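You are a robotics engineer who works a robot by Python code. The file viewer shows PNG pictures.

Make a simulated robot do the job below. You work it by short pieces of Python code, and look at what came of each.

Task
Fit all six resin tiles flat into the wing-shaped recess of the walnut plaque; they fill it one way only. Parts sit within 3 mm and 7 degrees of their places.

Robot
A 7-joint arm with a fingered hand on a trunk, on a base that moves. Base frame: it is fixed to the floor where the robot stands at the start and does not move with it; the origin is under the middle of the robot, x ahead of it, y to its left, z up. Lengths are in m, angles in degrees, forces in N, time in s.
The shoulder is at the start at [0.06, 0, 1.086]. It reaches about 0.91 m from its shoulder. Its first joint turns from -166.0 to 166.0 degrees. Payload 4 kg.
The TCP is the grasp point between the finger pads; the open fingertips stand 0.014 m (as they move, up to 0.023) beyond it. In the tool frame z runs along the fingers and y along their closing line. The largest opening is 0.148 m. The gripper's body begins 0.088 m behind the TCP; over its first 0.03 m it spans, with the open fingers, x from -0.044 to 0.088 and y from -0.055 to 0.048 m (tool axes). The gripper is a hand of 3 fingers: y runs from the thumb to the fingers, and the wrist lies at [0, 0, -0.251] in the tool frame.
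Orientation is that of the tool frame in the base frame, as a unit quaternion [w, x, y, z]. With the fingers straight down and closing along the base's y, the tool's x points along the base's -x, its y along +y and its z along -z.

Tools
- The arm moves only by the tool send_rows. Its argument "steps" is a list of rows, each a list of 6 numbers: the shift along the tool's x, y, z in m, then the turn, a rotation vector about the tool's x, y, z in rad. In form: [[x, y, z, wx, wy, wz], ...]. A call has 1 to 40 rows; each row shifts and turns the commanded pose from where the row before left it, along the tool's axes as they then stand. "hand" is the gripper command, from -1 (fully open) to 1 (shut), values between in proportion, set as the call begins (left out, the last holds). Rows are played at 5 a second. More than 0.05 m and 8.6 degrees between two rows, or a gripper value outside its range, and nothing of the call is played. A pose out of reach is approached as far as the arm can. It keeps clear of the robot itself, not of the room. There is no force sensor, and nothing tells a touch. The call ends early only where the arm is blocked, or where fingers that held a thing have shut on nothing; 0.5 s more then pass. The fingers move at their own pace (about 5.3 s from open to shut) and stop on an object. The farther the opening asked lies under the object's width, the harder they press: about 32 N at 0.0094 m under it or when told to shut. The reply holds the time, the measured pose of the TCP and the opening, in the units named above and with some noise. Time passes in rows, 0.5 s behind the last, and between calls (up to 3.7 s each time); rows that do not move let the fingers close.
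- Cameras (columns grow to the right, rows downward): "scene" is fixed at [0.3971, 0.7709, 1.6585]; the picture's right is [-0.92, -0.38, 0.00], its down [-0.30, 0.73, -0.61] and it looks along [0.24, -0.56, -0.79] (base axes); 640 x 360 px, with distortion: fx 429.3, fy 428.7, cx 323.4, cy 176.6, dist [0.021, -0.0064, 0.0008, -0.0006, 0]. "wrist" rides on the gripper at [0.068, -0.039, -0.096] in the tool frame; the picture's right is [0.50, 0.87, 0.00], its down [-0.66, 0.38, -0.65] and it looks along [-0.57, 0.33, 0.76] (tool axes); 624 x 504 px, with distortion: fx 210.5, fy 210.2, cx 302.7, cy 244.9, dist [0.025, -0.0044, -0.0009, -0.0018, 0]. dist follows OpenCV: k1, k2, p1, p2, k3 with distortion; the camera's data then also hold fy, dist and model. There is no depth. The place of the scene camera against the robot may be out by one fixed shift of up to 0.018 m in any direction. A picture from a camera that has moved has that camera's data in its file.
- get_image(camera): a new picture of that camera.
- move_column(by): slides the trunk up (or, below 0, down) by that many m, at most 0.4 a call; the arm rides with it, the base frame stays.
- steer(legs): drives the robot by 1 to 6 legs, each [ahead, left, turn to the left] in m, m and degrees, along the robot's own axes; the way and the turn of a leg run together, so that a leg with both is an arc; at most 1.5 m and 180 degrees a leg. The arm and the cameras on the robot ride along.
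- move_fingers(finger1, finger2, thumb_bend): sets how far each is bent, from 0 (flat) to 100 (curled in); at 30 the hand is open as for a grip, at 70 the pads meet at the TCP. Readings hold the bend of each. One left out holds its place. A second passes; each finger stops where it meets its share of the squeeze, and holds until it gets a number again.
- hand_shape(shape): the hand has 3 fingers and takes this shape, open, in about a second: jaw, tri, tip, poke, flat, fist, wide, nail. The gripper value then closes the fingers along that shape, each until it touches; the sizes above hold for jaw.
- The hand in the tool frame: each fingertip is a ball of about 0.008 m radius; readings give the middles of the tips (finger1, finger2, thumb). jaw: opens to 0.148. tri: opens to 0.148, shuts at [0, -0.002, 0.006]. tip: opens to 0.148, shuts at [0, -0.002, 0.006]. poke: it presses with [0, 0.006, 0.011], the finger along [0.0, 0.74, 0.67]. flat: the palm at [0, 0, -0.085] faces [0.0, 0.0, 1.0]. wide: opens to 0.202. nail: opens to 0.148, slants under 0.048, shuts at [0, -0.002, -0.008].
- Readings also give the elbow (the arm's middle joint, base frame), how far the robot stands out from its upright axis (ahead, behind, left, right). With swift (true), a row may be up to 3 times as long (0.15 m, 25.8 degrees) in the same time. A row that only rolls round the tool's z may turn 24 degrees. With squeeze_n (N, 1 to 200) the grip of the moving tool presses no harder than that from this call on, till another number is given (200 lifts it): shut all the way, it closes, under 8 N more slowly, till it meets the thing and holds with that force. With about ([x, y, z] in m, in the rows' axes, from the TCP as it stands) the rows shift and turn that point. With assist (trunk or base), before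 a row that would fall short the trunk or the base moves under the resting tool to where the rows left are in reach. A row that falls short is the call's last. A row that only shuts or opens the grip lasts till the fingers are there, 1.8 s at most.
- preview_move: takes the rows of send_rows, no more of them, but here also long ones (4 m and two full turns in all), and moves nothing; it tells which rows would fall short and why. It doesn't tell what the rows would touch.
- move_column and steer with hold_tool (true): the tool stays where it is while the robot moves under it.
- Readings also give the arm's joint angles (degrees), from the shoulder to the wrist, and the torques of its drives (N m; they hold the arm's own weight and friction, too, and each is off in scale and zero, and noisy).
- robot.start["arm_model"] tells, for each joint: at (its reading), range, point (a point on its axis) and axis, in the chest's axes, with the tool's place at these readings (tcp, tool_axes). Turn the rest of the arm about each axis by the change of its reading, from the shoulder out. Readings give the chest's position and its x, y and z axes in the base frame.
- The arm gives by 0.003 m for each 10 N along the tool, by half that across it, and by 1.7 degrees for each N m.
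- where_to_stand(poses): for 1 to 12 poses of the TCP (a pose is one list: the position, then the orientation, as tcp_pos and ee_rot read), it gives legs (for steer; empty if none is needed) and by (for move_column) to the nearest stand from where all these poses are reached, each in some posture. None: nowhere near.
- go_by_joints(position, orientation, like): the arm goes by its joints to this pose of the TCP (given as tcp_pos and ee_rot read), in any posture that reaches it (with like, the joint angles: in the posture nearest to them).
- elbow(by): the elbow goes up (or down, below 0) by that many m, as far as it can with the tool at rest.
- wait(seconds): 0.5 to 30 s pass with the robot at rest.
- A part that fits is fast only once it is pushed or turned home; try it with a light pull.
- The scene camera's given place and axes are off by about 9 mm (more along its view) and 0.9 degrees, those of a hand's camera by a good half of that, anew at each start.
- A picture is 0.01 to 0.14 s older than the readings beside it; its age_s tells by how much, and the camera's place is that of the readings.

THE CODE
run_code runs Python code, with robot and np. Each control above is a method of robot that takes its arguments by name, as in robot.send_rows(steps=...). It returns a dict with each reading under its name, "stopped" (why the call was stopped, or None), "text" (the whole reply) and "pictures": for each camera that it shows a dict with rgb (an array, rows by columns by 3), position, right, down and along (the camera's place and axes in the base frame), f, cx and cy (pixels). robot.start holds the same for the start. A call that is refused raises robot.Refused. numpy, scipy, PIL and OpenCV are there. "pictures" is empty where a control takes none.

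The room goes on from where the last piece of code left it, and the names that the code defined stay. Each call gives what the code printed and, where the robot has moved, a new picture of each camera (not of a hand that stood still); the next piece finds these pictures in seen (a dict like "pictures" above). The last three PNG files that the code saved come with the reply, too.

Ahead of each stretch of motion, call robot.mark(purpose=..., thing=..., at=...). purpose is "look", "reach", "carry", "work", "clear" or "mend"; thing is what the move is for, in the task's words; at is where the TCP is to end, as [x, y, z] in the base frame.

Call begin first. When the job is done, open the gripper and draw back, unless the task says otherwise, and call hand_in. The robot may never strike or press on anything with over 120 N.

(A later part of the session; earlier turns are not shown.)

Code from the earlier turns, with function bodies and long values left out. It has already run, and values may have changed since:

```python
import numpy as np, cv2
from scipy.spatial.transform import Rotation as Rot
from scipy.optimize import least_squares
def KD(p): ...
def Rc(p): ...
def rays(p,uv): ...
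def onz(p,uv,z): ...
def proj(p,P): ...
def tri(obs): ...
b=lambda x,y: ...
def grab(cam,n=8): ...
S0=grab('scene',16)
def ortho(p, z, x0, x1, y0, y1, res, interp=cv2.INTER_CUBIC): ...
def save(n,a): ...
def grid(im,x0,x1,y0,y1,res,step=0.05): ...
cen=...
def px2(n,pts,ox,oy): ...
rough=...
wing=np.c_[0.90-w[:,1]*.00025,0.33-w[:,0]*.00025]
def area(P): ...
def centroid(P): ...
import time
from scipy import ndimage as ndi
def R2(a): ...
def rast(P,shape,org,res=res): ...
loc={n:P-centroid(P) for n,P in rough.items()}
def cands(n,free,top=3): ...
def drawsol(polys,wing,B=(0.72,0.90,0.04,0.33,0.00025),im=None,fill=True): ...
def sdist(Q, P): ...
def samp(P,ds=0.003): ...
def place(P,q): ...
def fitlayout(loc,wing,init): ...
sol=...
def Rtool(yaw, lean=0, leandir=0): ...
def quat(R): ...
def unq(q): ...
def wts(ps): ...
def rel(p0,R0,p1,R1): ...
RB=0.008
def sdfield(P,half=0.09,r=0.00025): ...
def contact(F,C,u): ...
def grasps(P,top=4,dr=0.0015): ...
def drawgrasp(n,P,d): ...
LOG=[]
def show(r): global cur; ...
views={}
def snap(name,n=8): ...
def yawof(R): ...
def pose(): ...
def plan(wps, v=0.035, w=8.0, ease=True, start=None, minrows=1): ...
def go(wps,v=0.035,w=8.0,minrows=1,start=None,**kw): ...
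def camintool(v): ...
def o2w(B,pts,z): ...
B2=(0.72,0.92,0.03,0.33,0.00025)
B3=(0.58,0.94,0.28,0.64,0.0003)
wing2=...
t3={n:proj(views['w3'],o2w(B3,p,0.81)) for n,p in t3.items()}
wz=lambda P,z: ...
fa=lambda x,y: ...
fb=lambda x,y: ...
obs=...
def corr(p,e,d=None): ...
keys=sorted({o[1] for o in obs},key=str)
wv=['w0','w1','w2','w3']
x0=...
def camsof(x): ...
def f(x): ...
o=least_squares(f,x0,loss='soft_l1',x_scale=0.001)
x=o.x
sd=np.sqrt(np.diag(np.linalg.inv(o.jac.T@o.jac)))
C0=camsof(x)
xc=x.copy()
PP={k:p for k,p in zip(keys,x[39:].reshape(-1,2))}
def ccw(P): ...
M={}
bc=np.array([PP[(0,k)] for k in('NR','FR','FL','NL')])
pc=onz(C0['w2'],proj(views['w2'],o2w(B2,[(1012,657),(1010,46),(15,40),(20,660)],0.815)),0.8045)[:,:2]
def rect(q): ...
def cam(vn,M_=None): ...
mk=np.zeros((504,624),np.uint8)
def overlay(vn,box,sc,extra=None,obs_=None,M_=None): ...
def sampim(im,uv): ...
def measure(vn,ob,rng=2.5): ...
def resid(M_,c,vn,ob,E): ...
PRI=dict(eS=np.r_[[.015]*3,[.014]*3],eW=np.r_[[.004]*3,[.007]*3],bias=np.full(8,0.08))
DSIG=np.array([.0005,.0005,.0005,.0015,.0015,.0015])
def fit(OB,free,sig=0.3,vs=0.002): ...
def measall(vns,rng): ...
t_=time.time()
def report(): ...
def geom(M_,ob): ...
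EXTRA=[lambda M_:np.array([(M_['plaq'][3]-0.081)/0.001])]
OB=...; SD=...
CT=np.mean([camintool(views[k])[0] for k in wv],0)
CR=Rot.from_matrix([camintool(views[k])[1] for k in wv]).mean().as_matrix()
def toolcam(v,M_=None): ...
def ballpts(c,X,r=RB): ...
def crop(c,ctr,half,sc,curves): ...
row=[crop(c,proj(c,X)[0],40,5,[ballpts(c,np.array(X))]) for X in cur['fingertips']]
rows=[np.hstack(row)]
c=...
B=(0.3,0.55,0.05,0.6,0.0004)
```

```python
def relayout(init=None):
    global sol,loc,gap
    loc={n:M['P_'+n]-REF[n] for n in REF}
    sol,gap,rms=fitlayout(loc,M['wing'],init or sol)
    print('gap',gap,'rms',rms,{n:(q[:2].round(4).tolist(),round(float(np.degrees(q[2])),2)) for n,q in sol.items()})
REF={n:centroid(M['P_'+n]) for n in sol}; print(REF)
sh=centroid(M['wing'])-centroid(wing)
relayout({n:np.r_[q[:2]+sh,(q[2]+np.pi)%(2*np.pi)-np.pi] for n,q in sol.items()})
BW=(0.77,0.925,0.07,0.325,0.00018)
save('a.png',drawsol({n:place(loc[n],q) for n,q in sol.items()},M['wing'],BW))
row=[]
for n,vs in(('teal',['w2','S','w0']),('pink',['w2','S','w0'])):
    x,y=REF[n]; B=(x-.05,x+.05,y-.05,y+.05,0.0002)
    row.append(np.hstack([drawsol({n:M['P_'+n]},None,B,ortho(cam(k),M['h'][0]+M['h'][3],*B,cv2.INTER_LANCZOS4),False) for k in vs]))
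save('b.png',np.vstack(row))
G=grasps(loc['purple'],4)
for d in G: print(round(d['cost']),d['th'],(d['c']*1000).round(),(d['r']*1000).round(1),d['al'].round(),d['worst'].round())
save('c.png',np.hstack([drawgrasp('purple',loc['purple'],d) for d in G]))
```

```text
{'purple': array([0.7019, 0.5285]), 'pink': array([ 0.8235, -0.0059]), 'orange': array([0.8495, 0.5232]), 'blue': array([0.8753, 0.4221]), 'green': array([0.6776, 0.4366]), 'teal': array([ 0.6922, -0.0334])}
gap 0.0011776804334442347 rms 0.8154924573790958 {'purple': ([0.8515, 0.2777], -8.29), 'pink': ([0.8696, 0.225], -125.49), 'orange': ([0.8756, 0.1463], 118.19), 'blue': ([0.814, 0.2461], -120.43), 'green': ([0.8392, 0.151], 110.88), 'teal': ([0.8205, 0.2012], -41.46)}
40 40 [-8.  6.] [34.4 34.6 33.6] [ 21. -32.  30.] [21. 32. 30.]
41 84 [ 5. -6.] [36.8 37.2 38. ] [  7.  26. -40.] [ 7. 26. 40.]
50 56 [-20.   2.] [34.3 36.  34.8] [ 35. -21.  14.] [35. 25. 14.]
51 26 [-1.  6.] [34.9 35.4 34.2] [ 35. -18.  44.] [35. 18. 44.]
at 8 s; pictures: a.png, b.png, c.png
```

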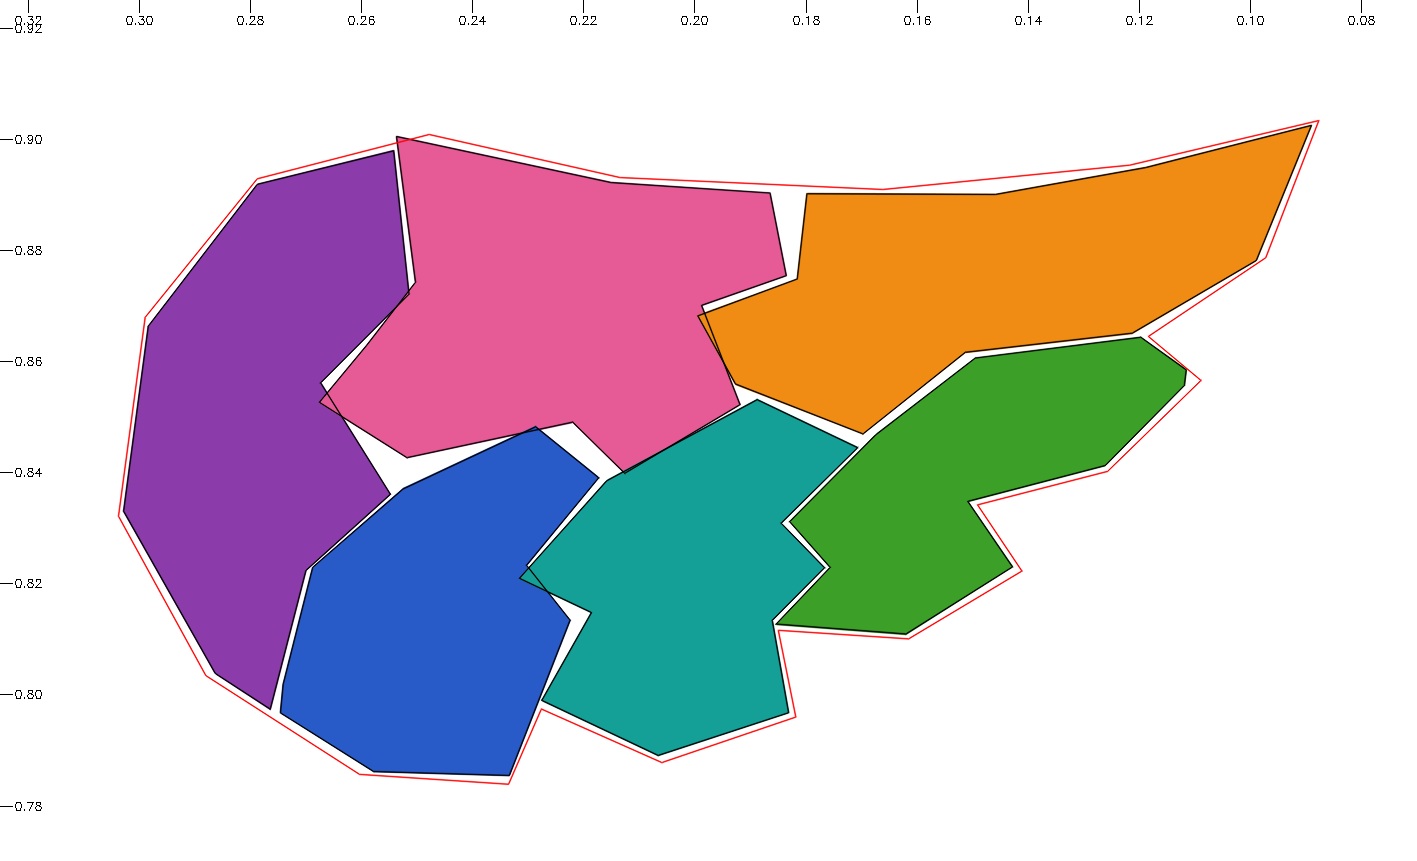

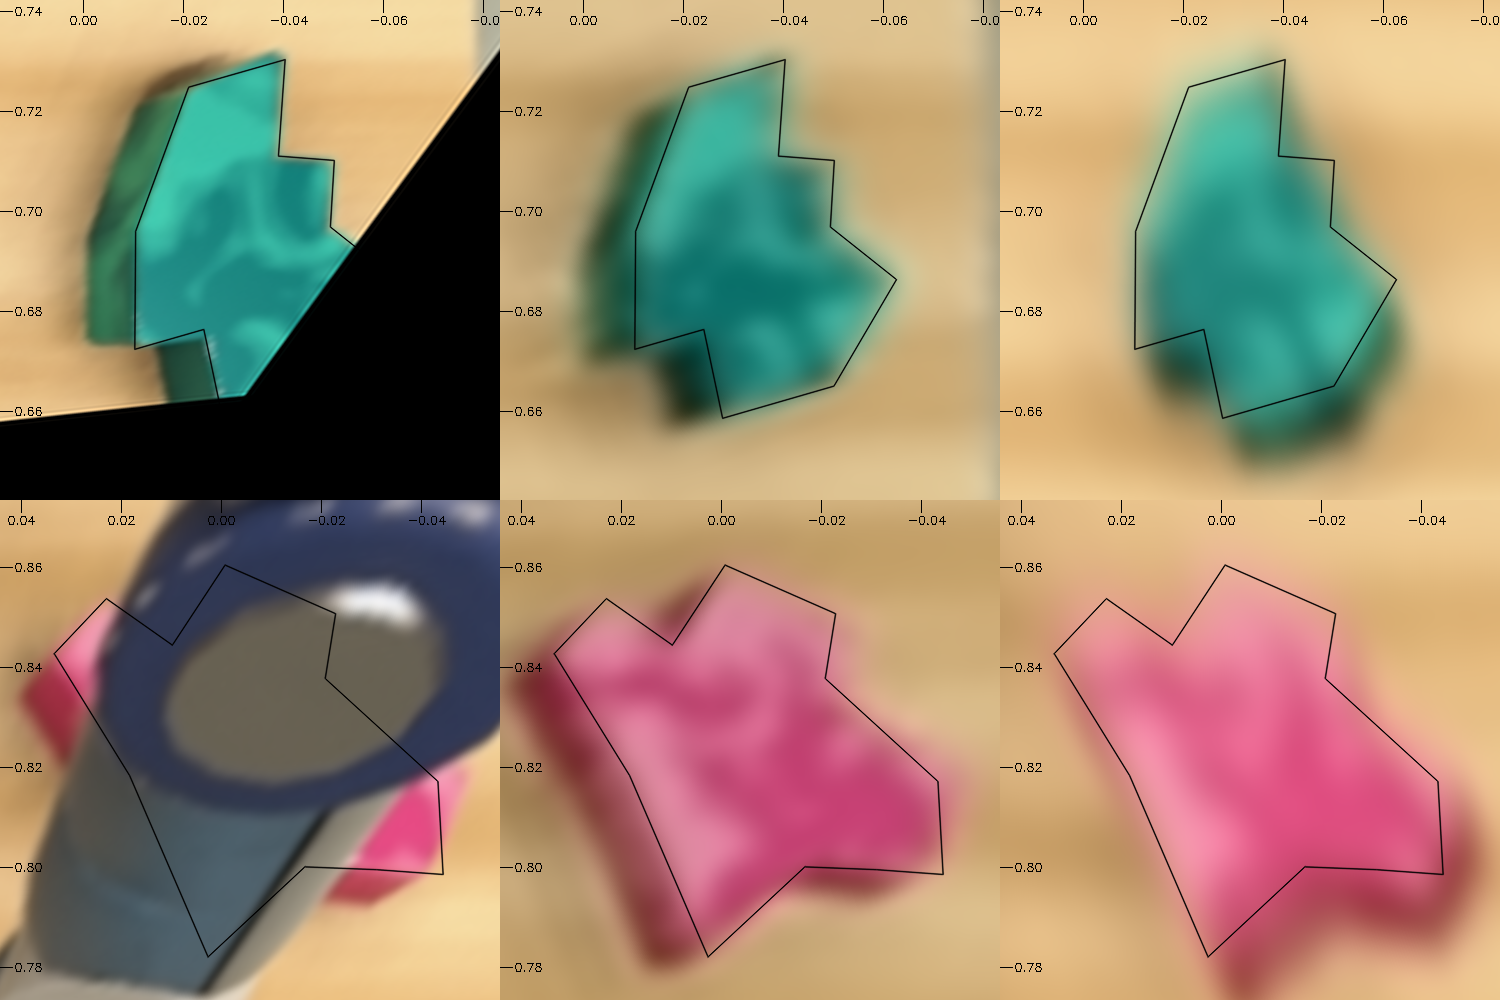

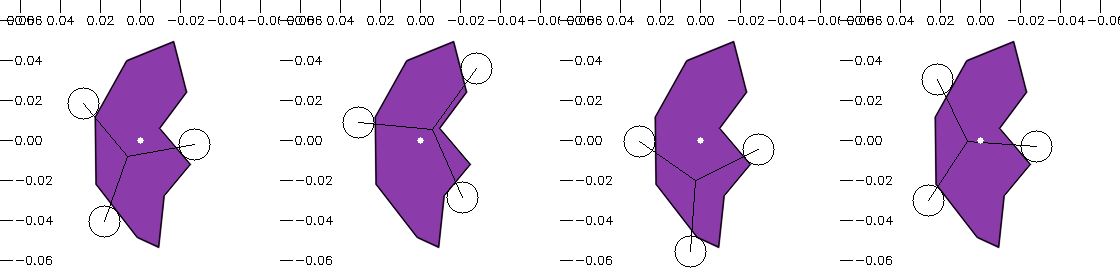

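```python
def evalgrasp(P,c,th,F=None):
    F=F or (lambda Q:sdist(Q.reshape(-1,2),P).reshape(Q.shape[:-1]))
    ra=[contact(F,np.array([c],float),np.array([np.cos(np.radians(th+k*120)),np.sin(np.radians(th+k*120))])) for k in range(3)]
    return np.array([x[0][0] for x in ra]),np.array([x[1][0] for x in ra])
def centre(P,c,th):
    o=least_squares(lambda c:np.diff(evalgrasp(P,c,th)[0])*1000,c,x_scale=0.001,diff_step=None); return (o.x,)+evalgrasp(P,o.x,th)
for th in(32,36,40): print(th,centre(M['P_purple'],REF['purple']+[-.006,.006],th))
gc,gr,_=centre(M['P_purple'],REF['purple']+[-.006,.006],36)
handfor=lambda r:float(1-2*(2*(r-0.008))/0.148)
robot.mark(purpose='reach',thing='purple resin tile',at=[float(gc[0]),float(gc[1]),0.81])
go([[gc[0],gc[1],0.833,-114]],minrows=14,hand=handfor(0.042))
def snap(name,n=8,tiles=None):
    v=grab('wrist',n); v['read']=LOG[-1]; views[name]=v; v['scene']=grab('scene',6)
    U,_,Vt=np.linalg.svd(Rc(v)); v['R']=U@Vt; M['d_'+name]=np.zeros(6); v['tiles']=list(ONBOARD if tiles is None else tiles); return v
ONBOARD=list(cen)
v=snap('w4')
```

```text
32 (array([0.6975, 0.5349]), array([0.0343, 0.0343, 0.0343]), array([ 28.7373, -24.2532,  38.3602]))
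36 (array([0.6956, 0.5349]), array([0.0341, 0.0341, 0.0341]), array([ 24.7373, -28.2532,  34.3602]))
40 (array([0.6937, 0.5349]), array([0.0341, 0.0341, 0.0341]), array([ 20.7373, -32.2532,  30.3602]))
14 rows
{'stopped': None, 'clock': 11.6, 'tcp_pos': [0.6939, 0.5358, 0.8303], 'ee_rot': [-0.001, 0.837, 0.547, -0.001], 'width': 0.0671, 'bend': [52.0, 52.0, 52.0], 'fingertips': [[0.0361, 0.0211, 0.0063], [-0.036, 0.0208, 0.0056], [0.0003, -0.0413, 0.0057]], 'joint angles': [-38.2, 50.6, -28.2, 88.7, 29.5, 48.3, 21.9], 'joint torques': [-0.53, -24.56, -3.96, -3.7, 0.04, -0.07, -0.01], 'elbow': [0.4326, 0.5262, 1.2763], 'robot x, y, heading': [0.1389, 0.3692, -0.4], 'chest position': [0.1398, 0.3684, 1.0851]}
at 12 s; pictures: scene, wrist
```

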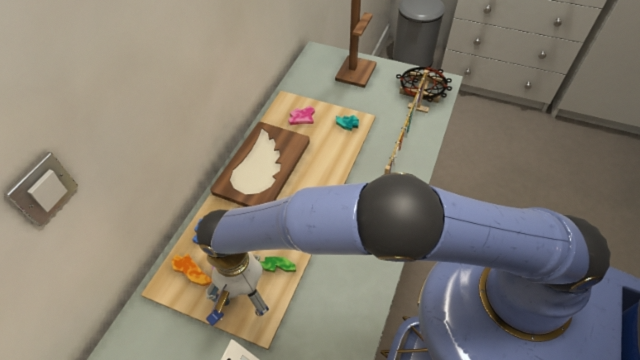

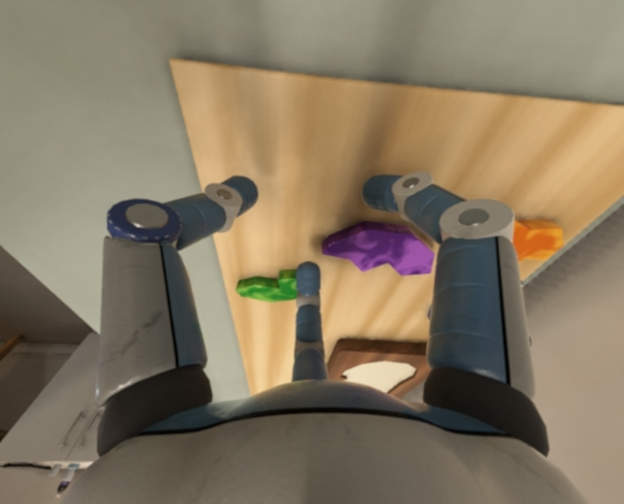

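```python
def handmask(v):
    m=np.zeros((504,624),np.uint8)
    cv2.fillPoly(m,[np.array([(100,200),(140,192),(185,205),(190,250),(210,360),(217,400),(289,376),(292,300),(325,300),(330,376),(420,398),(422,350),(432,240),(436,200),(480,192),(522,208),(552,440),(590,504),(55,504),(92,450)],np.int32)],1)
    c=toolcam(v); tp=proj(c,v['read']['fingertips'])
    for t_,kn,w_ in zip(tp,[(470,225),(309,320),(150,228)],[44,30,44]):
        cv2.line(m,tuple(int(q) for q in t_),kn,1,w_)
    for t_,sg in((tp[0],1),(tp[2],-1)): cv2.circle(m,(int(t_[0]+sg*28),int(t_[1]+4)),29,1,-1)
    return m
v['mask']=handmask(v); wv=['w0','w1','w2','w3','w4']
for rng in(2.5,1.2):
    OB=measall(['S']+wv,rng); SD=fit(OB,list(M))
report()
def toolpose(vn,raw=False):
    c=views[vn] if raw else cam(vn); t={'position':CT,'R':CR} if raw else toolcam(views[vn])
    R=c['R']@t['R'].T; return c['position']-R@t['position'],Rot.from_matrix(R)
def pp(p,R): y=yawof(R); return p.round(4),round(float(y),2),np.degrees((R*Rtool(y).inv()).as_rotvec()[:2]).round(2)
for k in wv: print(k,pp(*toolpose(k)),pp(*toolpose(k,True)),pp(np.array(views[k]['read']['tcp_pos']),unq(views[k]['read']['ee_rot'])))
c=toolcam(v); save('a.png',np.hstack([crop(c,proj(c,X)[0],30,8,[ballpts(c,np.array(X)),ballpts(c,np.array(X),0.009)]) for X in cur['fingertips']]))
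save('b.png',overlay('w4',(210,160,580,400),4,obs_=OB))
print('wall foot',onz(cam('w0'),np.array([[0,187],[325,342]])/2.4,0),'table back',onz(cam('w0'),np.array([[450,708],[1035,872]])/2.4,0.7826))
B=(0.85,1.15,-1.8,-0.6,0.001)
save('c.png',np.vstack([grid(ortho(cam(k),0,*B),*B,0.05) for k in('w0','S')]))
```

```text
eS [-0.0116 -0.0039 -0.0133 -0.0106 -0.0166  0.0015] [0.0015 0.0027 0.0032 0.0012 0.0013 0.001 ]
eW [-0.0029  0.0022  0.0027  0.0067 -0.0048  0.    ] [0.0004 0.0025 0.0029 0.0008 0.0009 0.0009]
d_w0 [ 0.0003  0.0003 -0.      0.001  -0.0005  0.0002] 
d_w1 [-0.0003 -0.0003 -0.0002  0.0001 -0.0003  0.0006] 
d_w2 [ 0.0002 -0.0001 -0.0001 -0.0006  0.0004 -0.0013] 
d_w3 [ 0.0002  0.0008  0.0009  0.0002  0.001  -0.0006] 
h [0.7844 0.0189 0.0043 0.0125] [0.0039 0.0001 0.0002 0.0001]
board [0.7749 0.2574 0.0212 0.1515 0.3491] [0.0002 0.0002 0.0009 0.0002 0.0003]
plaq [0.8442 0.1976 0.0004 0.081  0.1302] [0.001  0.0002 0.0011 0.001  0.0002]
bias [-0.0447 -0.2456  0.1506 -0.229  -0.0099 -0.1313  0.038  -0.0962] [0.053  0.058  0.0459 0.0316 0.0529 0.0508 0.0401 0.0292]
hb [0.002] [0.0004]
d_w4 [-0.0006 -0.0002 -0.0006  0.0002 -0.0003  0.0009] 
w0 (array([ 0.322 , -0.1406,  1.1105]), -0.01, array([-0.  , -0.02])) (array([ 0.3217, -0.141 ,  1.1104]), -0.02, array([-0.06,  0.01])) (array([ 0.3218, -0.1399,  1.1103]), 0.0, array([-0.11,  0.  ]))
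w1 (array([0.4599, 0.2248, 1.1112]), -0.56, array([-0.01,  0.  ])) (array([0.4601, 0.2251, 1.1114]), -0.6, array([-0.02,  0.02])) (array([0.46  , 0.2247, 1.1102]), -0.46, array([0., 0.]))
w2 (array([0.7462, 0.189 , 0.9245]), -24.17, array([0.11, 0.2 ])) (array([0.746 , 0.1892, 0.9246]), -24.09, array([0.14, 0.17])) (array([0.7453, 0.1888, 0.9248]), -24.13, array([0.02, 0.11]))
w3 (array([0.6946, 0.506 , 0.9167]), -61.91, array([-0.29, -0.1 ])) (array([0.6946, 0.5052, 0.9159]), -61.88, array([-0.3 , -0.15])) (array([0.6948, 0.5048, 0.917 ]), -62.01, array([-0.12, -0.2 ]))
w4 (array([0.6954, 0.5362, 0.8311]), -113.77, array([0.2 , 0.18])) (array([0.6959, 0.5363, 0.8318]), -113.82, array([0.19, 0.2 ])) (array([0.6939, 0.5358, 0.8303]), -113.67, array([0.03, 0.16]))
wall foot [[ 0.9814 -1.3032  0.    ]
 [ 0.9795 -0.7845  0.    ]] table back [[ 0.9522 -0.222   0.7826]
 [ 0.9267  0.9369  0.7826]]
at 12 s; pictures: a.png, b.png, c.png
```

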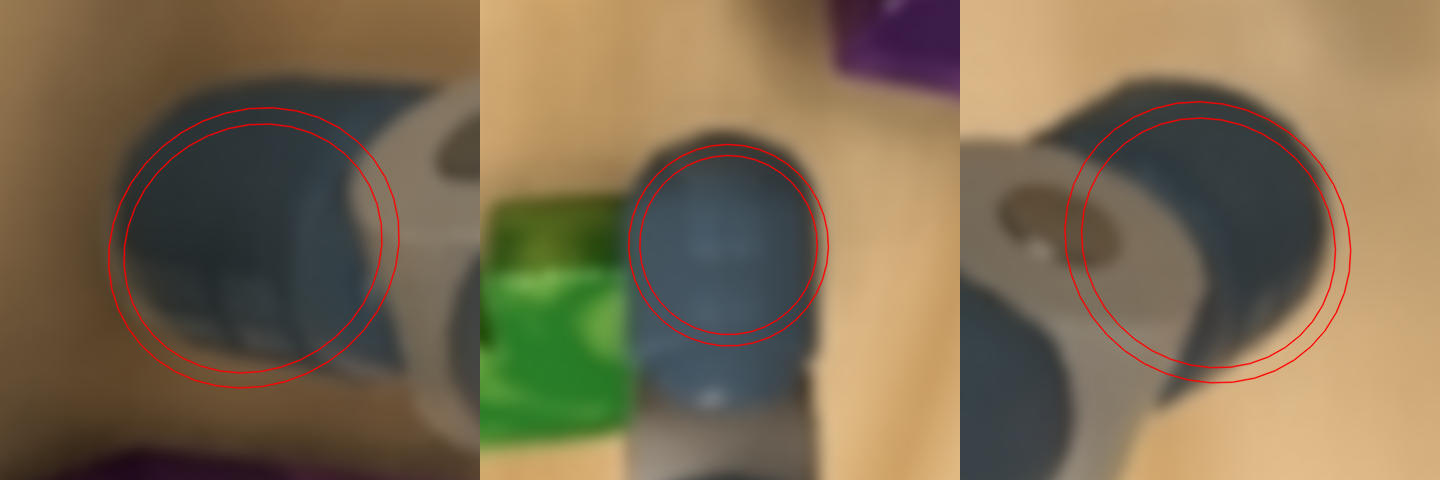

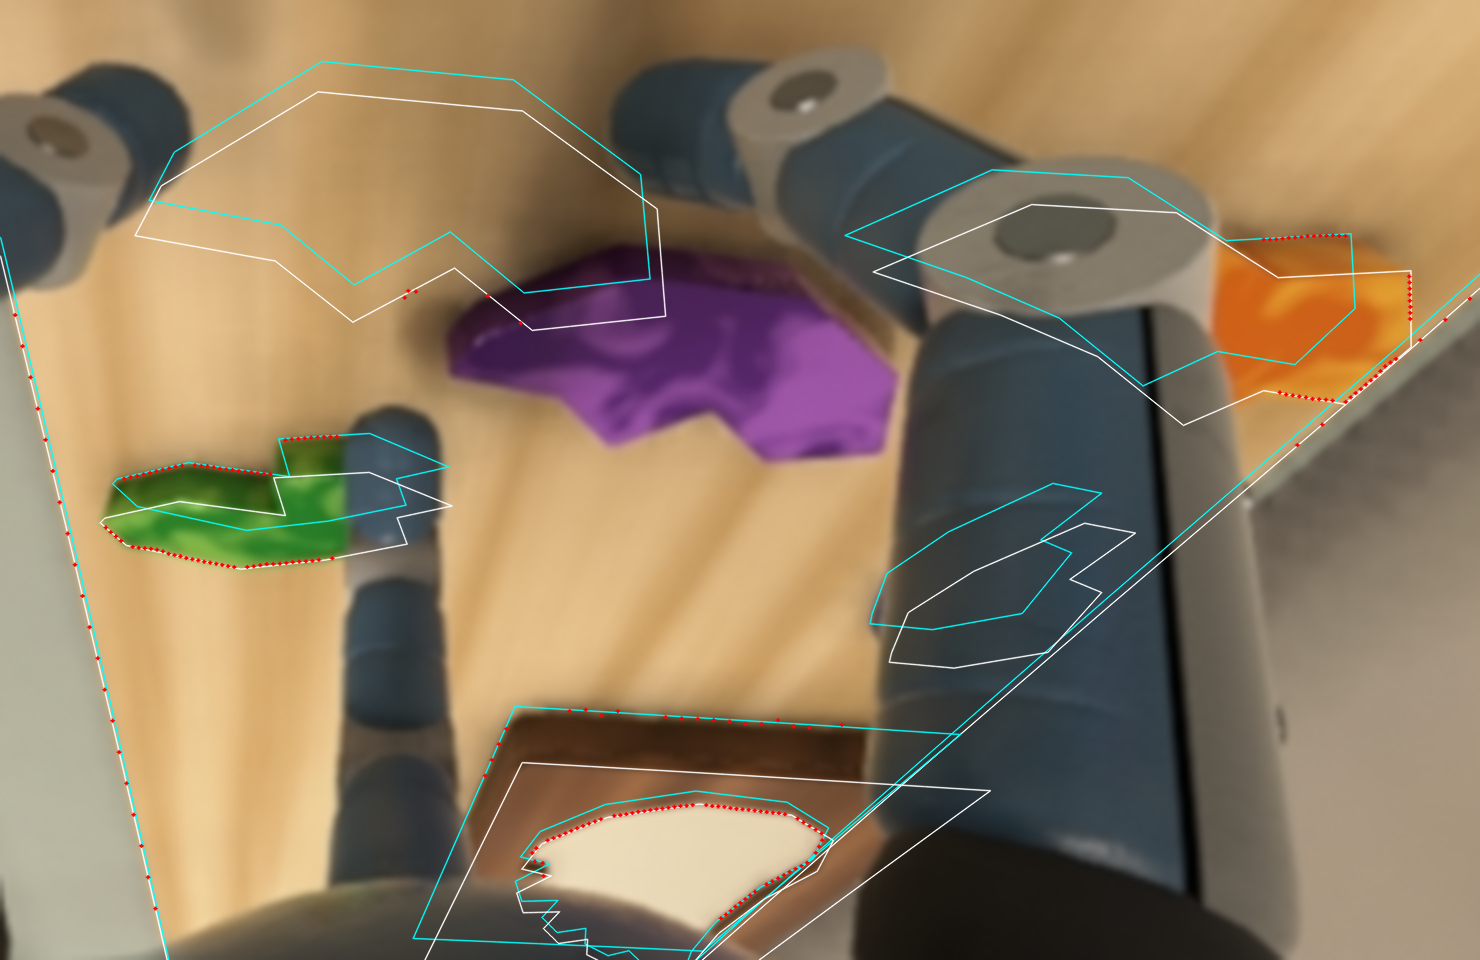

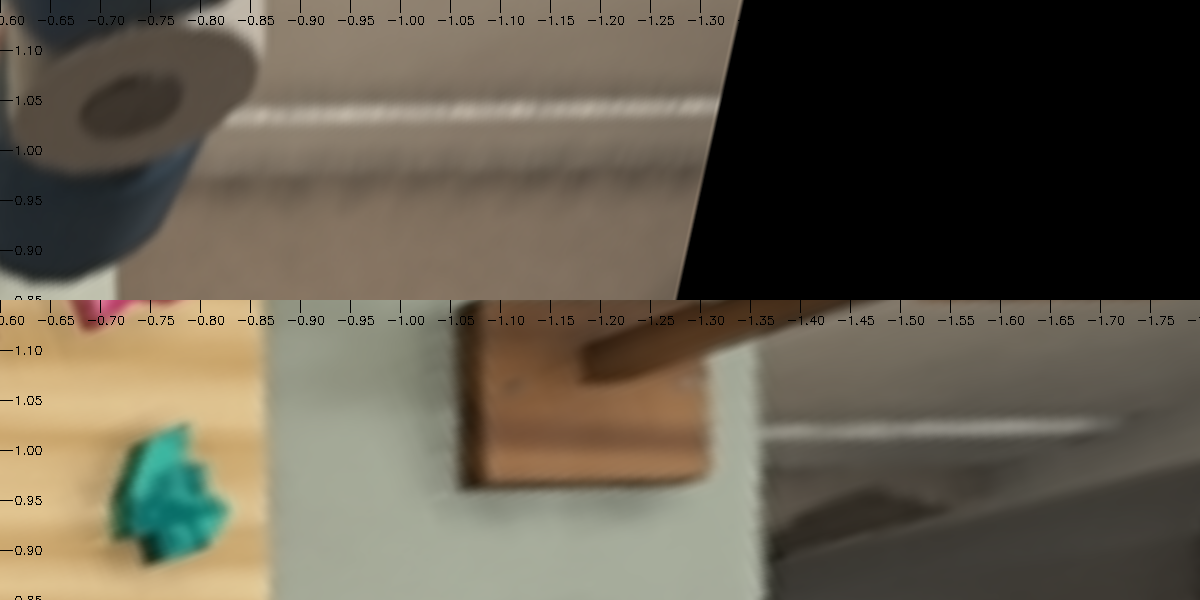

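```python
def geom(M_,ob):
    z0,hp,dr,t=M_['h']
    if ob=='board': return rect(M_['board']),z0-M_['hb'][0],z0
    if ob=='plaq': return rect(M_['plaq']),z0+M_['pf'][0],z0+hp
    if ob=='wing': return M_['wing'],z0+hp-dr,z0+hp
    if '@' in ob:
        n=ob.split('@')[0]; q=M_['q_'+ob]; z=z0+hp-dr if '@in' in ob else (q[3] if len(q)>3 else z0)
        return place(M_['P_'+n]-REF[n],q),z,z+t
    return M_['P_'+ob],z0,z0+t
M['pf']=np.array([0.0]); PRI['pf']=np.array([0.003])
def rigid(A,Bq):
    ca,cb=A.mean(0),Bq.mean(0); Hm=(A-ca).T@(Bq-cb); th=np.arctan2(Hm[0,1]-Hm[1,0],Hm[0,0]+Hm[1,1]); return np.r_[cb-R2(th)@ca,th]
z2=lambda pts:(np.array(pts)+.5)/4-.5+[210,160]
zt=M['h'][0]+M['h'][3]
A=onz(cam('w4'),z2([(135,236),(352,322),(532,330),(666,316)]),zt)[:,:2]; Bq=onz(cam('w4'),z2([(450,378),(612,447),(768,462),(885,452)]),zt)[:,:2]
M['q_purple@1']=rigid(A-REF['purple'],Bq); print(M['q_purple@1'],(place(A-REF['purple'],M['q_purple@1'])-Bq)*1000)
ONBOARD=[('purple@1' if n=='purple' else n) for n in ONBOARD]; views['w4']['tiles']=list(ONBOARD)
for rng in(2.5,1.2):
    OB=measall(['S']+wv,rng); SD=fit(OB,list(M))
report()
v2=grab('wrist',4); print('change since',np.abs(v2['rgb']-v['rgb']).max())
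save('a.png',overlay('w4',(210,160,580,400),4,obs_=OB))
save('b.png',cv2.resize(np.hstack([S0['rgb'][40:,130:460],v['scene']['rgb'][40:,130:460]]),None,fx=2.3,fy=2.3,interpolation=cv2.INTER_CUBIC))
c=toolcam(v)
for uv,ang,sg in(((473,217),30,-1),((147,216),-90,1)):
    nrm=np.array([-np.sin(np.radians(ang)),np.cos(np.radians(ang)),0])*sg; d=rays(c,[uv])[0]
    X=c['position']+d*(0.0105-c['position']@nrm)/(d@nrm); print('knuckle',X,np.sqrt(X[0]**2+X[1]**2-0.0105**2))
```

```text
[ 0.7651  0.4977 -0.0451] [[-0.428   0.1823]
 [ 0.2254 -0.5091]
 [-0.4504  0.6571]
 [ 0.653  -0.3303]]
eS [-0.0116 -0.0036 -0.013  -0.0101 -0.0166  0.0027] [0.0015 0.0027 0.0032 0.0012 0.0013 0.001 ]
eW [-0.0027  0.0022  0.0027  0.0061 -0.0054  0.0006] [0.0004 0.0025 0.0029 0.0008 0.0009 0.0009]
d_w0 [ 0.0002  0.0003 -0.      0.0007 -0.0003  0.0002] 
d_w1 [-0.0002 -0.0002 -0.0002 -0.0006 -0.0002  0.0007] 
d_w2 [ 0.0001 -0.0001 -0.     -0.0012  0.0001 -0.0014] 
d_w3 [ 0.0001  0.0005  0.0009  0.0005  0.0004 -0.0005] 
h [0.7843 0.0192 0.004  0.0128] [0.0039 0.0001 0.0002 0.0001]
board [0.7752 0.2572 0.0204 0.1517 0.3492] [0.0002 0.0002 0.0009 0.0002 0.0003]
plaq [ 0.8437  0.1977 -0.      0.081   0.1301] [0.001  0.0002 0.0011 0.001  0.0002]
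bias [-0.0061 -0.1253  0.1128 -0.2642 -0.0125 -0.07    0.0288 -0.0907] [0.0526 0.056  0.0459 0.0311 0.0526 0.0495 0.0399 0.0293]
hb [0.0014] [0.0004]
d_w4 [-0.0005 -0.0002 -0.0007  0.0001 -0.001   0.0008] 
pf [0.002] [0.0002]
q_purple@1 [ 0.7642  0.4973 -0.061 ] [0.0002 0.0001 0.0021]
change since 6.875
knuckle [ 0.0571  0.0208 -0.0428] 0.059838634767447704
knuckle [ 0.0105 -0.0621 -0.0438] 0.062101770119024464
at 12 s; pictures: a.png, b.png
```

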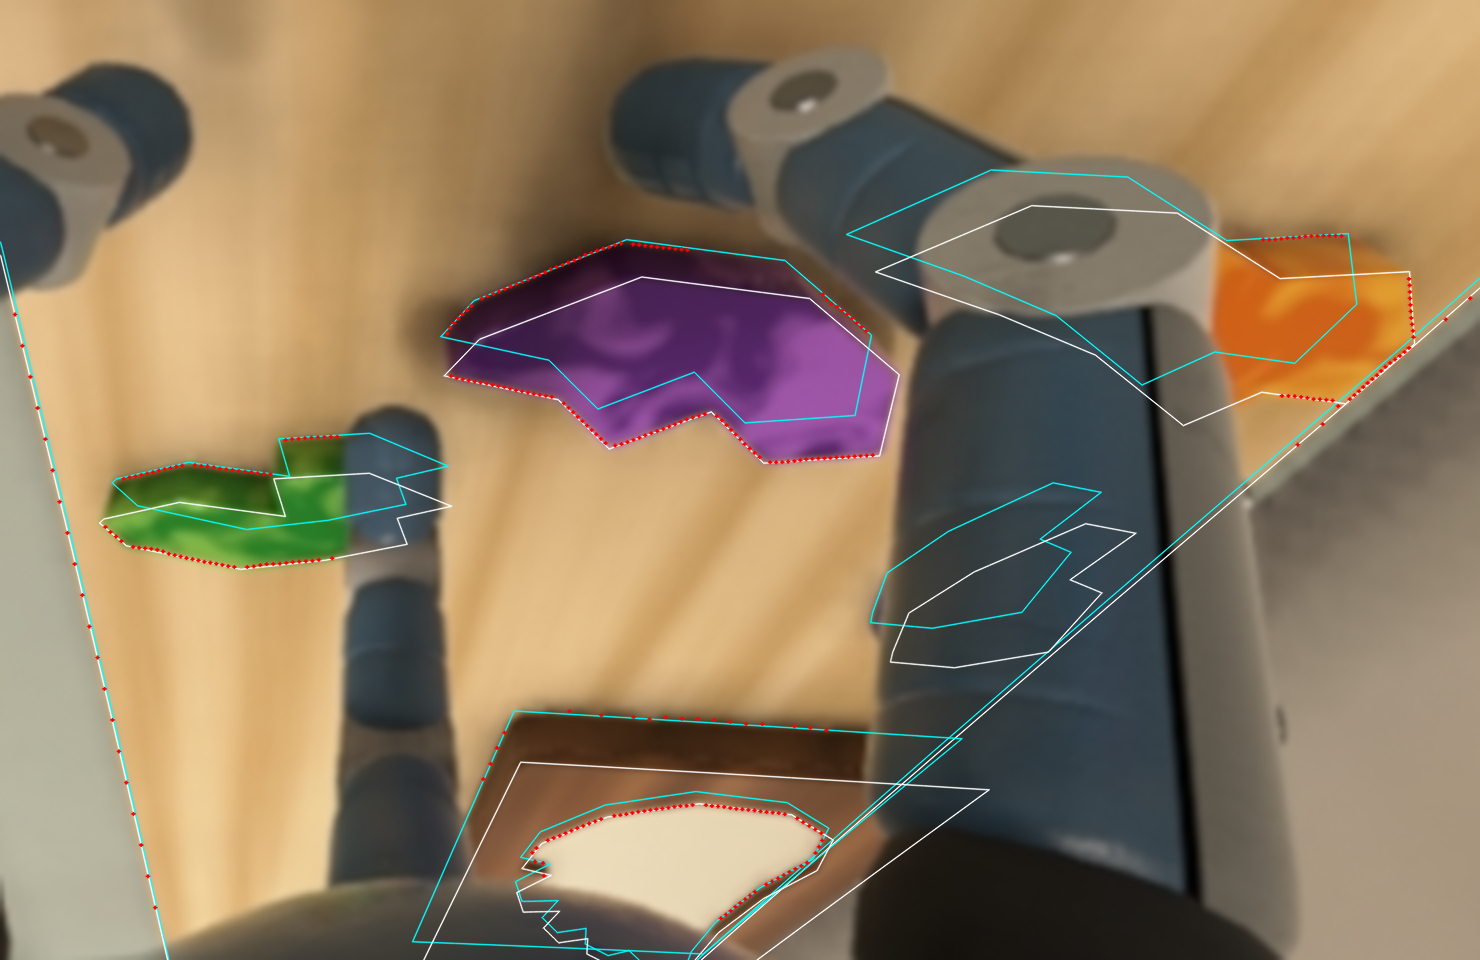

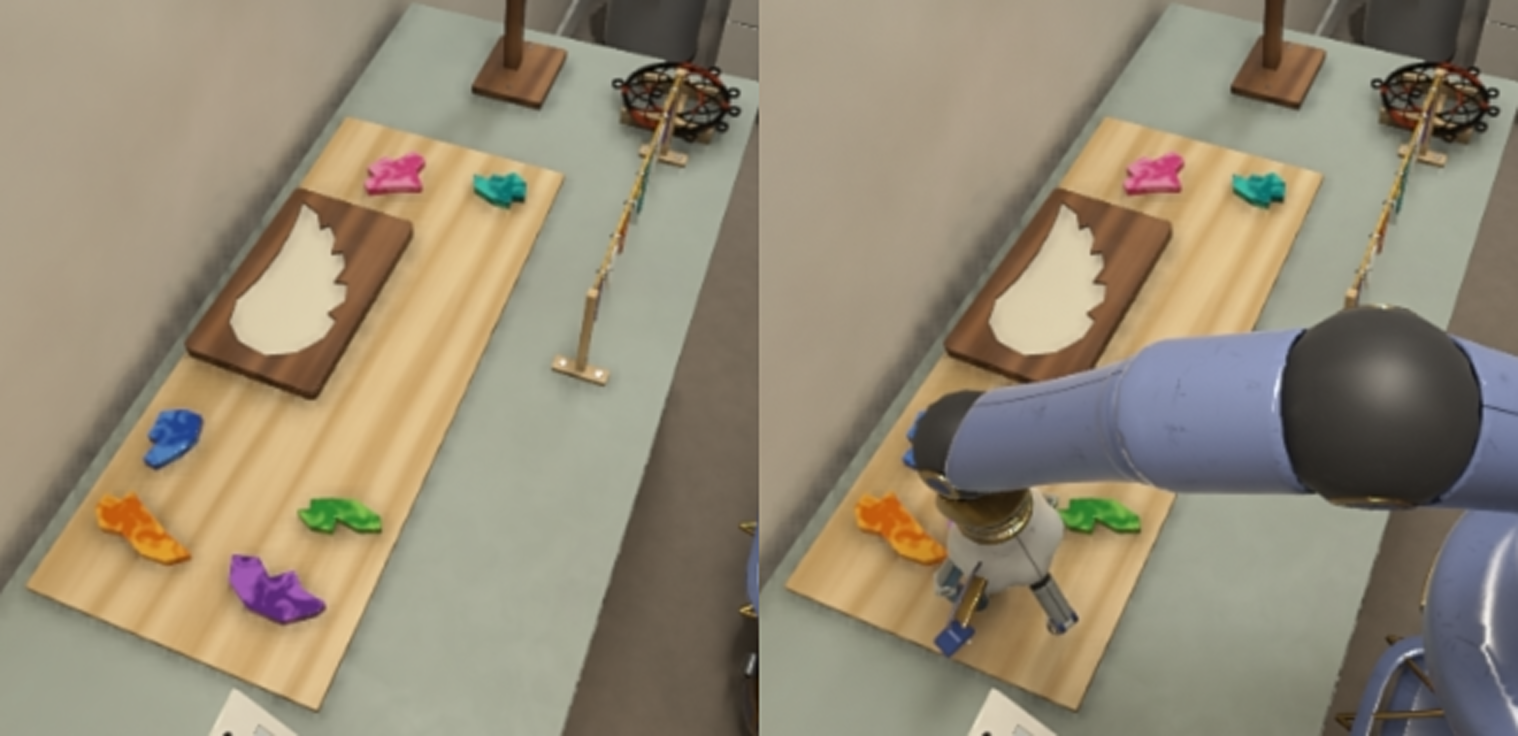

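```python
def grasps2(P,obst=(),top=5,dr=0.0015,opening=0.006,ths=range(0,120,2),pen=None,span=0.022):
    c0=centroid(P); F=sdfield(P-c0,r=0.0005); g=np.arange(-span,span+1e-4,0.001); C=np.stack(np.meshgrid(g,g,indexing='ij'),-1); out=[]
    for th in ths:
        us=[np.array([np.cos(np.radians(th+k*120)),np.sin(np.radians(th+k*120))]) for k in range(3)]
        ra=[contact(F,C,u) for u in us]; r=np.array([x[0] for x in ra]); al=np.array([x[1] for x in ra])
        worst=np.array([ndi.maximum_filter(np.abs(x),size=3) for x in al])
        cost=worst.max(0)*.7+worst.mean(0)*.3+np.linalg.norm(C,axis=-1)*600+np.maximum(np.ptp(r,axis=0)-dr,0)*8000+np.abs(al.mean(0))*.3+np.ptp(r,axis=0)*100+(r.min(0)<0.013)*100+(r.max(0)>0.055)*100
        for Q in obst:
            for k in range(3):
                for e in(0,opening): cost+=np.clip(0.012-sdist((c0+C+(r[k][...,None]+e)*us[k]).reshape(-1,2),Q).reshape(cost.shape),0,1)*20000
        if pen: cost+=pen(th,C+c0)
        i,j=np.unravel_index(cost.argmin(),cost.shape)
        out.append(dict(cost=cost[i,j],th=th,c=C[i,j]+c0,r=r[:,i,j],al=al[:,i,j],worst=worst[:,i,j]))
    out.sort(key=lambda d:d['cost']); o=[]
    for d in out:
        if all(abs((d['th']-e['th']+60)%120-60)>10 for e in o): o.append(d)
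    for d in o[:top]: print(round(d['cost']),d['th'],d['c'].round(4),(d['r']*1000).round(1),d['al'].round(),d['worst'].round())
    return o[:top]
def drawg(polys,c0,d):
    B=(c0[0]-.07,c0[0]+.07,c0[1]-.07,c0[1]+.07,0.00045); im=drawsol(polys,None,B)
    f=lambda p:(int((B[3]-p[1])/B[4]),int((B[1]-p[0])/B[4]))
    for k in range(3):
        a_=np.radians(d['th']+120*k); q=d['c']+d['r'][k]*np.array([np.cos(a_),np.sin(a_)])
        cv2.circle(im,f(q),18,(0,0,0),1); cv2.line(im,f(q),f(d['c']),(0,0,0),1)
    cv2.circle(im,f(c0),3,(255,255,255),-1); return im
P=geom(M,'purple@1')[0]; polys=dict(purple=P,orange=M['P_orange'],green=M['P_green'])
save('a.png',np.vstack([np.hstack([drawg(polys,centroid(P),d) for d in grasps2(P,[M['P_orange'],M['P_green']],dr=dr)]) for dr in(0.0015,0.012,0.035)]))
```

```text
40 80 [0.7689 0.49  ] [37.6 36.2 37.3] [  7.  28. -38.] [ 7. 28. 38.]
44 56 [0.7429 0.499 ] [34.5 35.5 34.9] [ 31. -23.  11.] [31. 23. 11.]
55 0 [0.7859 0.501 ] [27.7 30.3 29.1] [ 19. -33. -10.] [19. 33. 31.]
68 92 [0.7769 0.488 ] [39.  37.4 40. ] [ -5.  16. -50.] [ 5. 16. 50.]
80 68 [0.7429 0.497 ] [33.4 40.1 32.6] [ 19. -10.  -1.] [19. 17.  1.]
22 96 [0.7789 0.493 ] [34.2 41.9 45.5] [-9. 12.  1.] [ 9. 12. 11.]
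26 76 [0.7429 0.5   ] [29.  40.9 35.4] [11.  2. -9.] [11. 11.  9.]
31 116 [0.7689 0.496 ] [35.6 36.5 47.6] [-29.   9.  23.] [29. 19. 23.]
34 8 [0.7649 0.498 ] [47.9 38.  35.6] [ 13. -17.  19.] [22. 28. 30.]
36 64 [0.7449 0.495 ] [36.4 41.8 29.9] [ 23. -11.   3.] [23. 18.  3.]
15 8 [0.7609 0.495 ] [52.8 38.5 31.8] [11. -4.  1.] [11.  4. 10.]
16 98 [0.7699 0.495 ] [32.8 36.9 54.6] [-11.  10.  -0.] [11. 10. 10.]
26 76 [0.7429 0.5   ] [29.  40.9 35.4] [11.  2. -9.] [11. 11.  9.]
26 112 [0.7649 0.497 ] [33.5 34.6 53.1] [-25.  -4.  27.] [25.  4. 27.]
31 64 [0.7549 0.496 ] [34.8 51.8 24.6] [ 23. -13.   3.] [23. 21.  4.]
at 12 s; pictures: a.png
```

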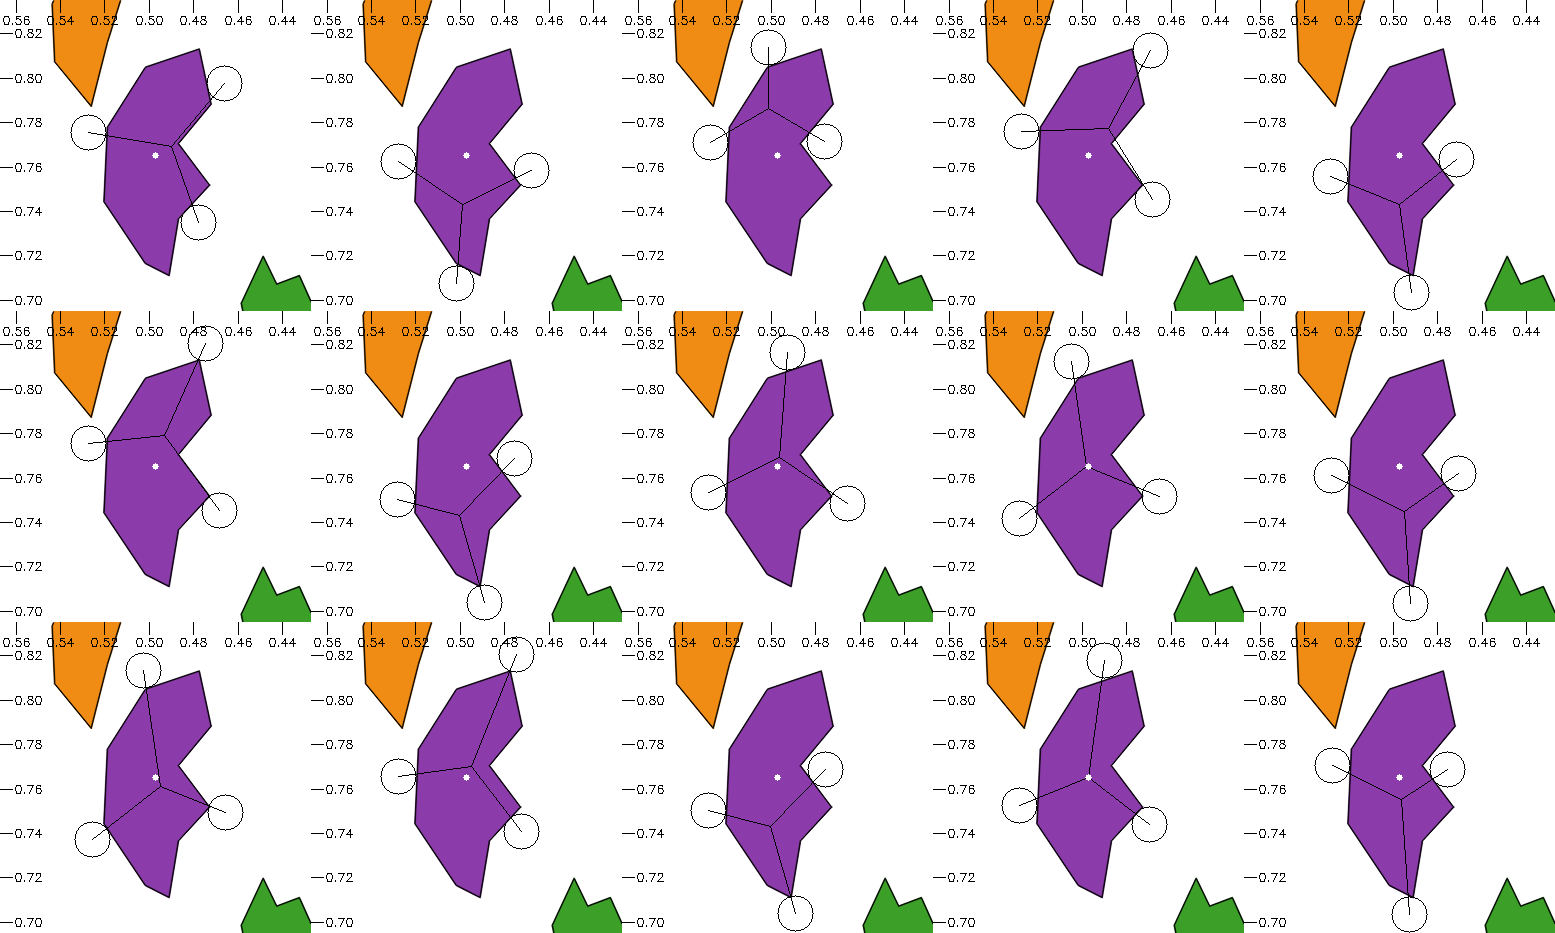

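```python
for k in wv:
    u=views[k]; print(k,((u['position']-u['read']['tcp_pos']-unq(u['read']['ee_rot']).apply([0.068,-0.039,-0.096]))*1000).round(1))
CT=np.array([0.0675,-0.039,-0.0963])
P=geom(M,'purple@1')[0]
for th in(56,58,60,62): print(th,centre(P,np.array([0.7429,0.499]),th))
gc,gr,_=centre(P,np.array([0.7429,0.499]),59)
robot.mark(purpose='reach',thing='purple resin tile',at=[float(gc[0]),float(gc[1]),0.802])
go([[gc[0]-0.004,gc[1]+0.003,0.826,-93],[gc[0],gc[1],0.816,-91],[gc[0],gc[1],0.8045,-91]],v=0.015,start=toolpose('w4'))
v=snap('w5'); v['mask']=handmask(v)
def locate(vn,free=(),rngs=(3,1.5,1.0)):
    global OB,SD
    for rng in rngs:
        OB=measall([vn],rng); SD=fit(OB,['d_'+vn]+list(free))
    print(vn,'tool',pp(*toolpose(vn)),'raw',pp(*toolpose(vn,True)),'sd',SD['d_'+vn])
    for k in free: print(k,M[k],SD[k])
    print({k[1]:(len(E['i']),round(float(np.median(np.abs(resid(M,cam(k[0]),*k,E)))),2)) for k,E in OB.items()})
locate('w5'); save('a.png',overlay('w5',(100,60,560,400),3,obs_=OB))
```

```text
w0 [ 1.4 -1.3  0.7]
w1 [1.6 0.5 1.9]
w2 [ 2.2 -0.6  0.5]
w3 [ 0.4 -0.8 -0.6]
w4 [ 1.6 -1.1  2.3]
56 (array([0.7422, 0.4986]), array([0.035, 0.035, 0.035]), array([ 31.3613, -23.1017,  10.9911]))
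58 (array([0.7413, 0.4981]), array([0.0349, 0.0349, 0.0349]), array([ 29.3613, -25.1017,   8.9911]))
60 (array([0.7404, 0.4976]), array([0.0349, 0.0349, 0.0349]), array([ 27.3613, -27.1017,   6.9911]))
62 (array([0.7395, 0.4971]), array([0.0349, 0.0349, 0.0349]), array([ 25.3613, -29.1017,   4.9911]))
7 rows
{'stopped': None, 'clock': 13.3, 'tcp_pos': [0.7415, 0.4995, 0.804], 'ee_rot': [0.001, 0.714, 0.7, 0.001], 'width': 0.0671, 'bend': [52.0, 52.0, 52.0], 'fingertips': [[0.0361, 0.0211, 0.0063], [-0.0368, 0.0203, 0.0058], [0.0003, -0.0413, 0.0057]], 'joint angles': [-28.5, 57.3, -23.5, 78.5, 26.2, 49.3, -1.7], 'joint torques': [-0.78, -24.8, -3.51, -3.27, 0.12, -0.08, 0.05], 'elbow': [0.4685, 0.4944, 1.2404], 'robot x, y, heading': [0.1388, 0.3692, -0.4], 'chest position': [0.1397, 0.367, 1.0875]}
w5 tool (array([0.7411, 0.4982, 0.8047]), -91.27, array([ 0.05, -0.1 ])) raw (array([0.7422, 0.4984, 0.8055]), -91.25, array([-0.09, -0.21])) sd [0.0001 0.     0.     0.0002 0.0003 0.0003]
{'board': (74, 0.06), 'plaq': (18, 0.35), 'wing': (39, 0.1), 'blue': (87, 0.11), 'purple@1': (180, 0.31), 'green': (33, 0.17)}
at 13 s; pictures: scene, wrist, a.png
```

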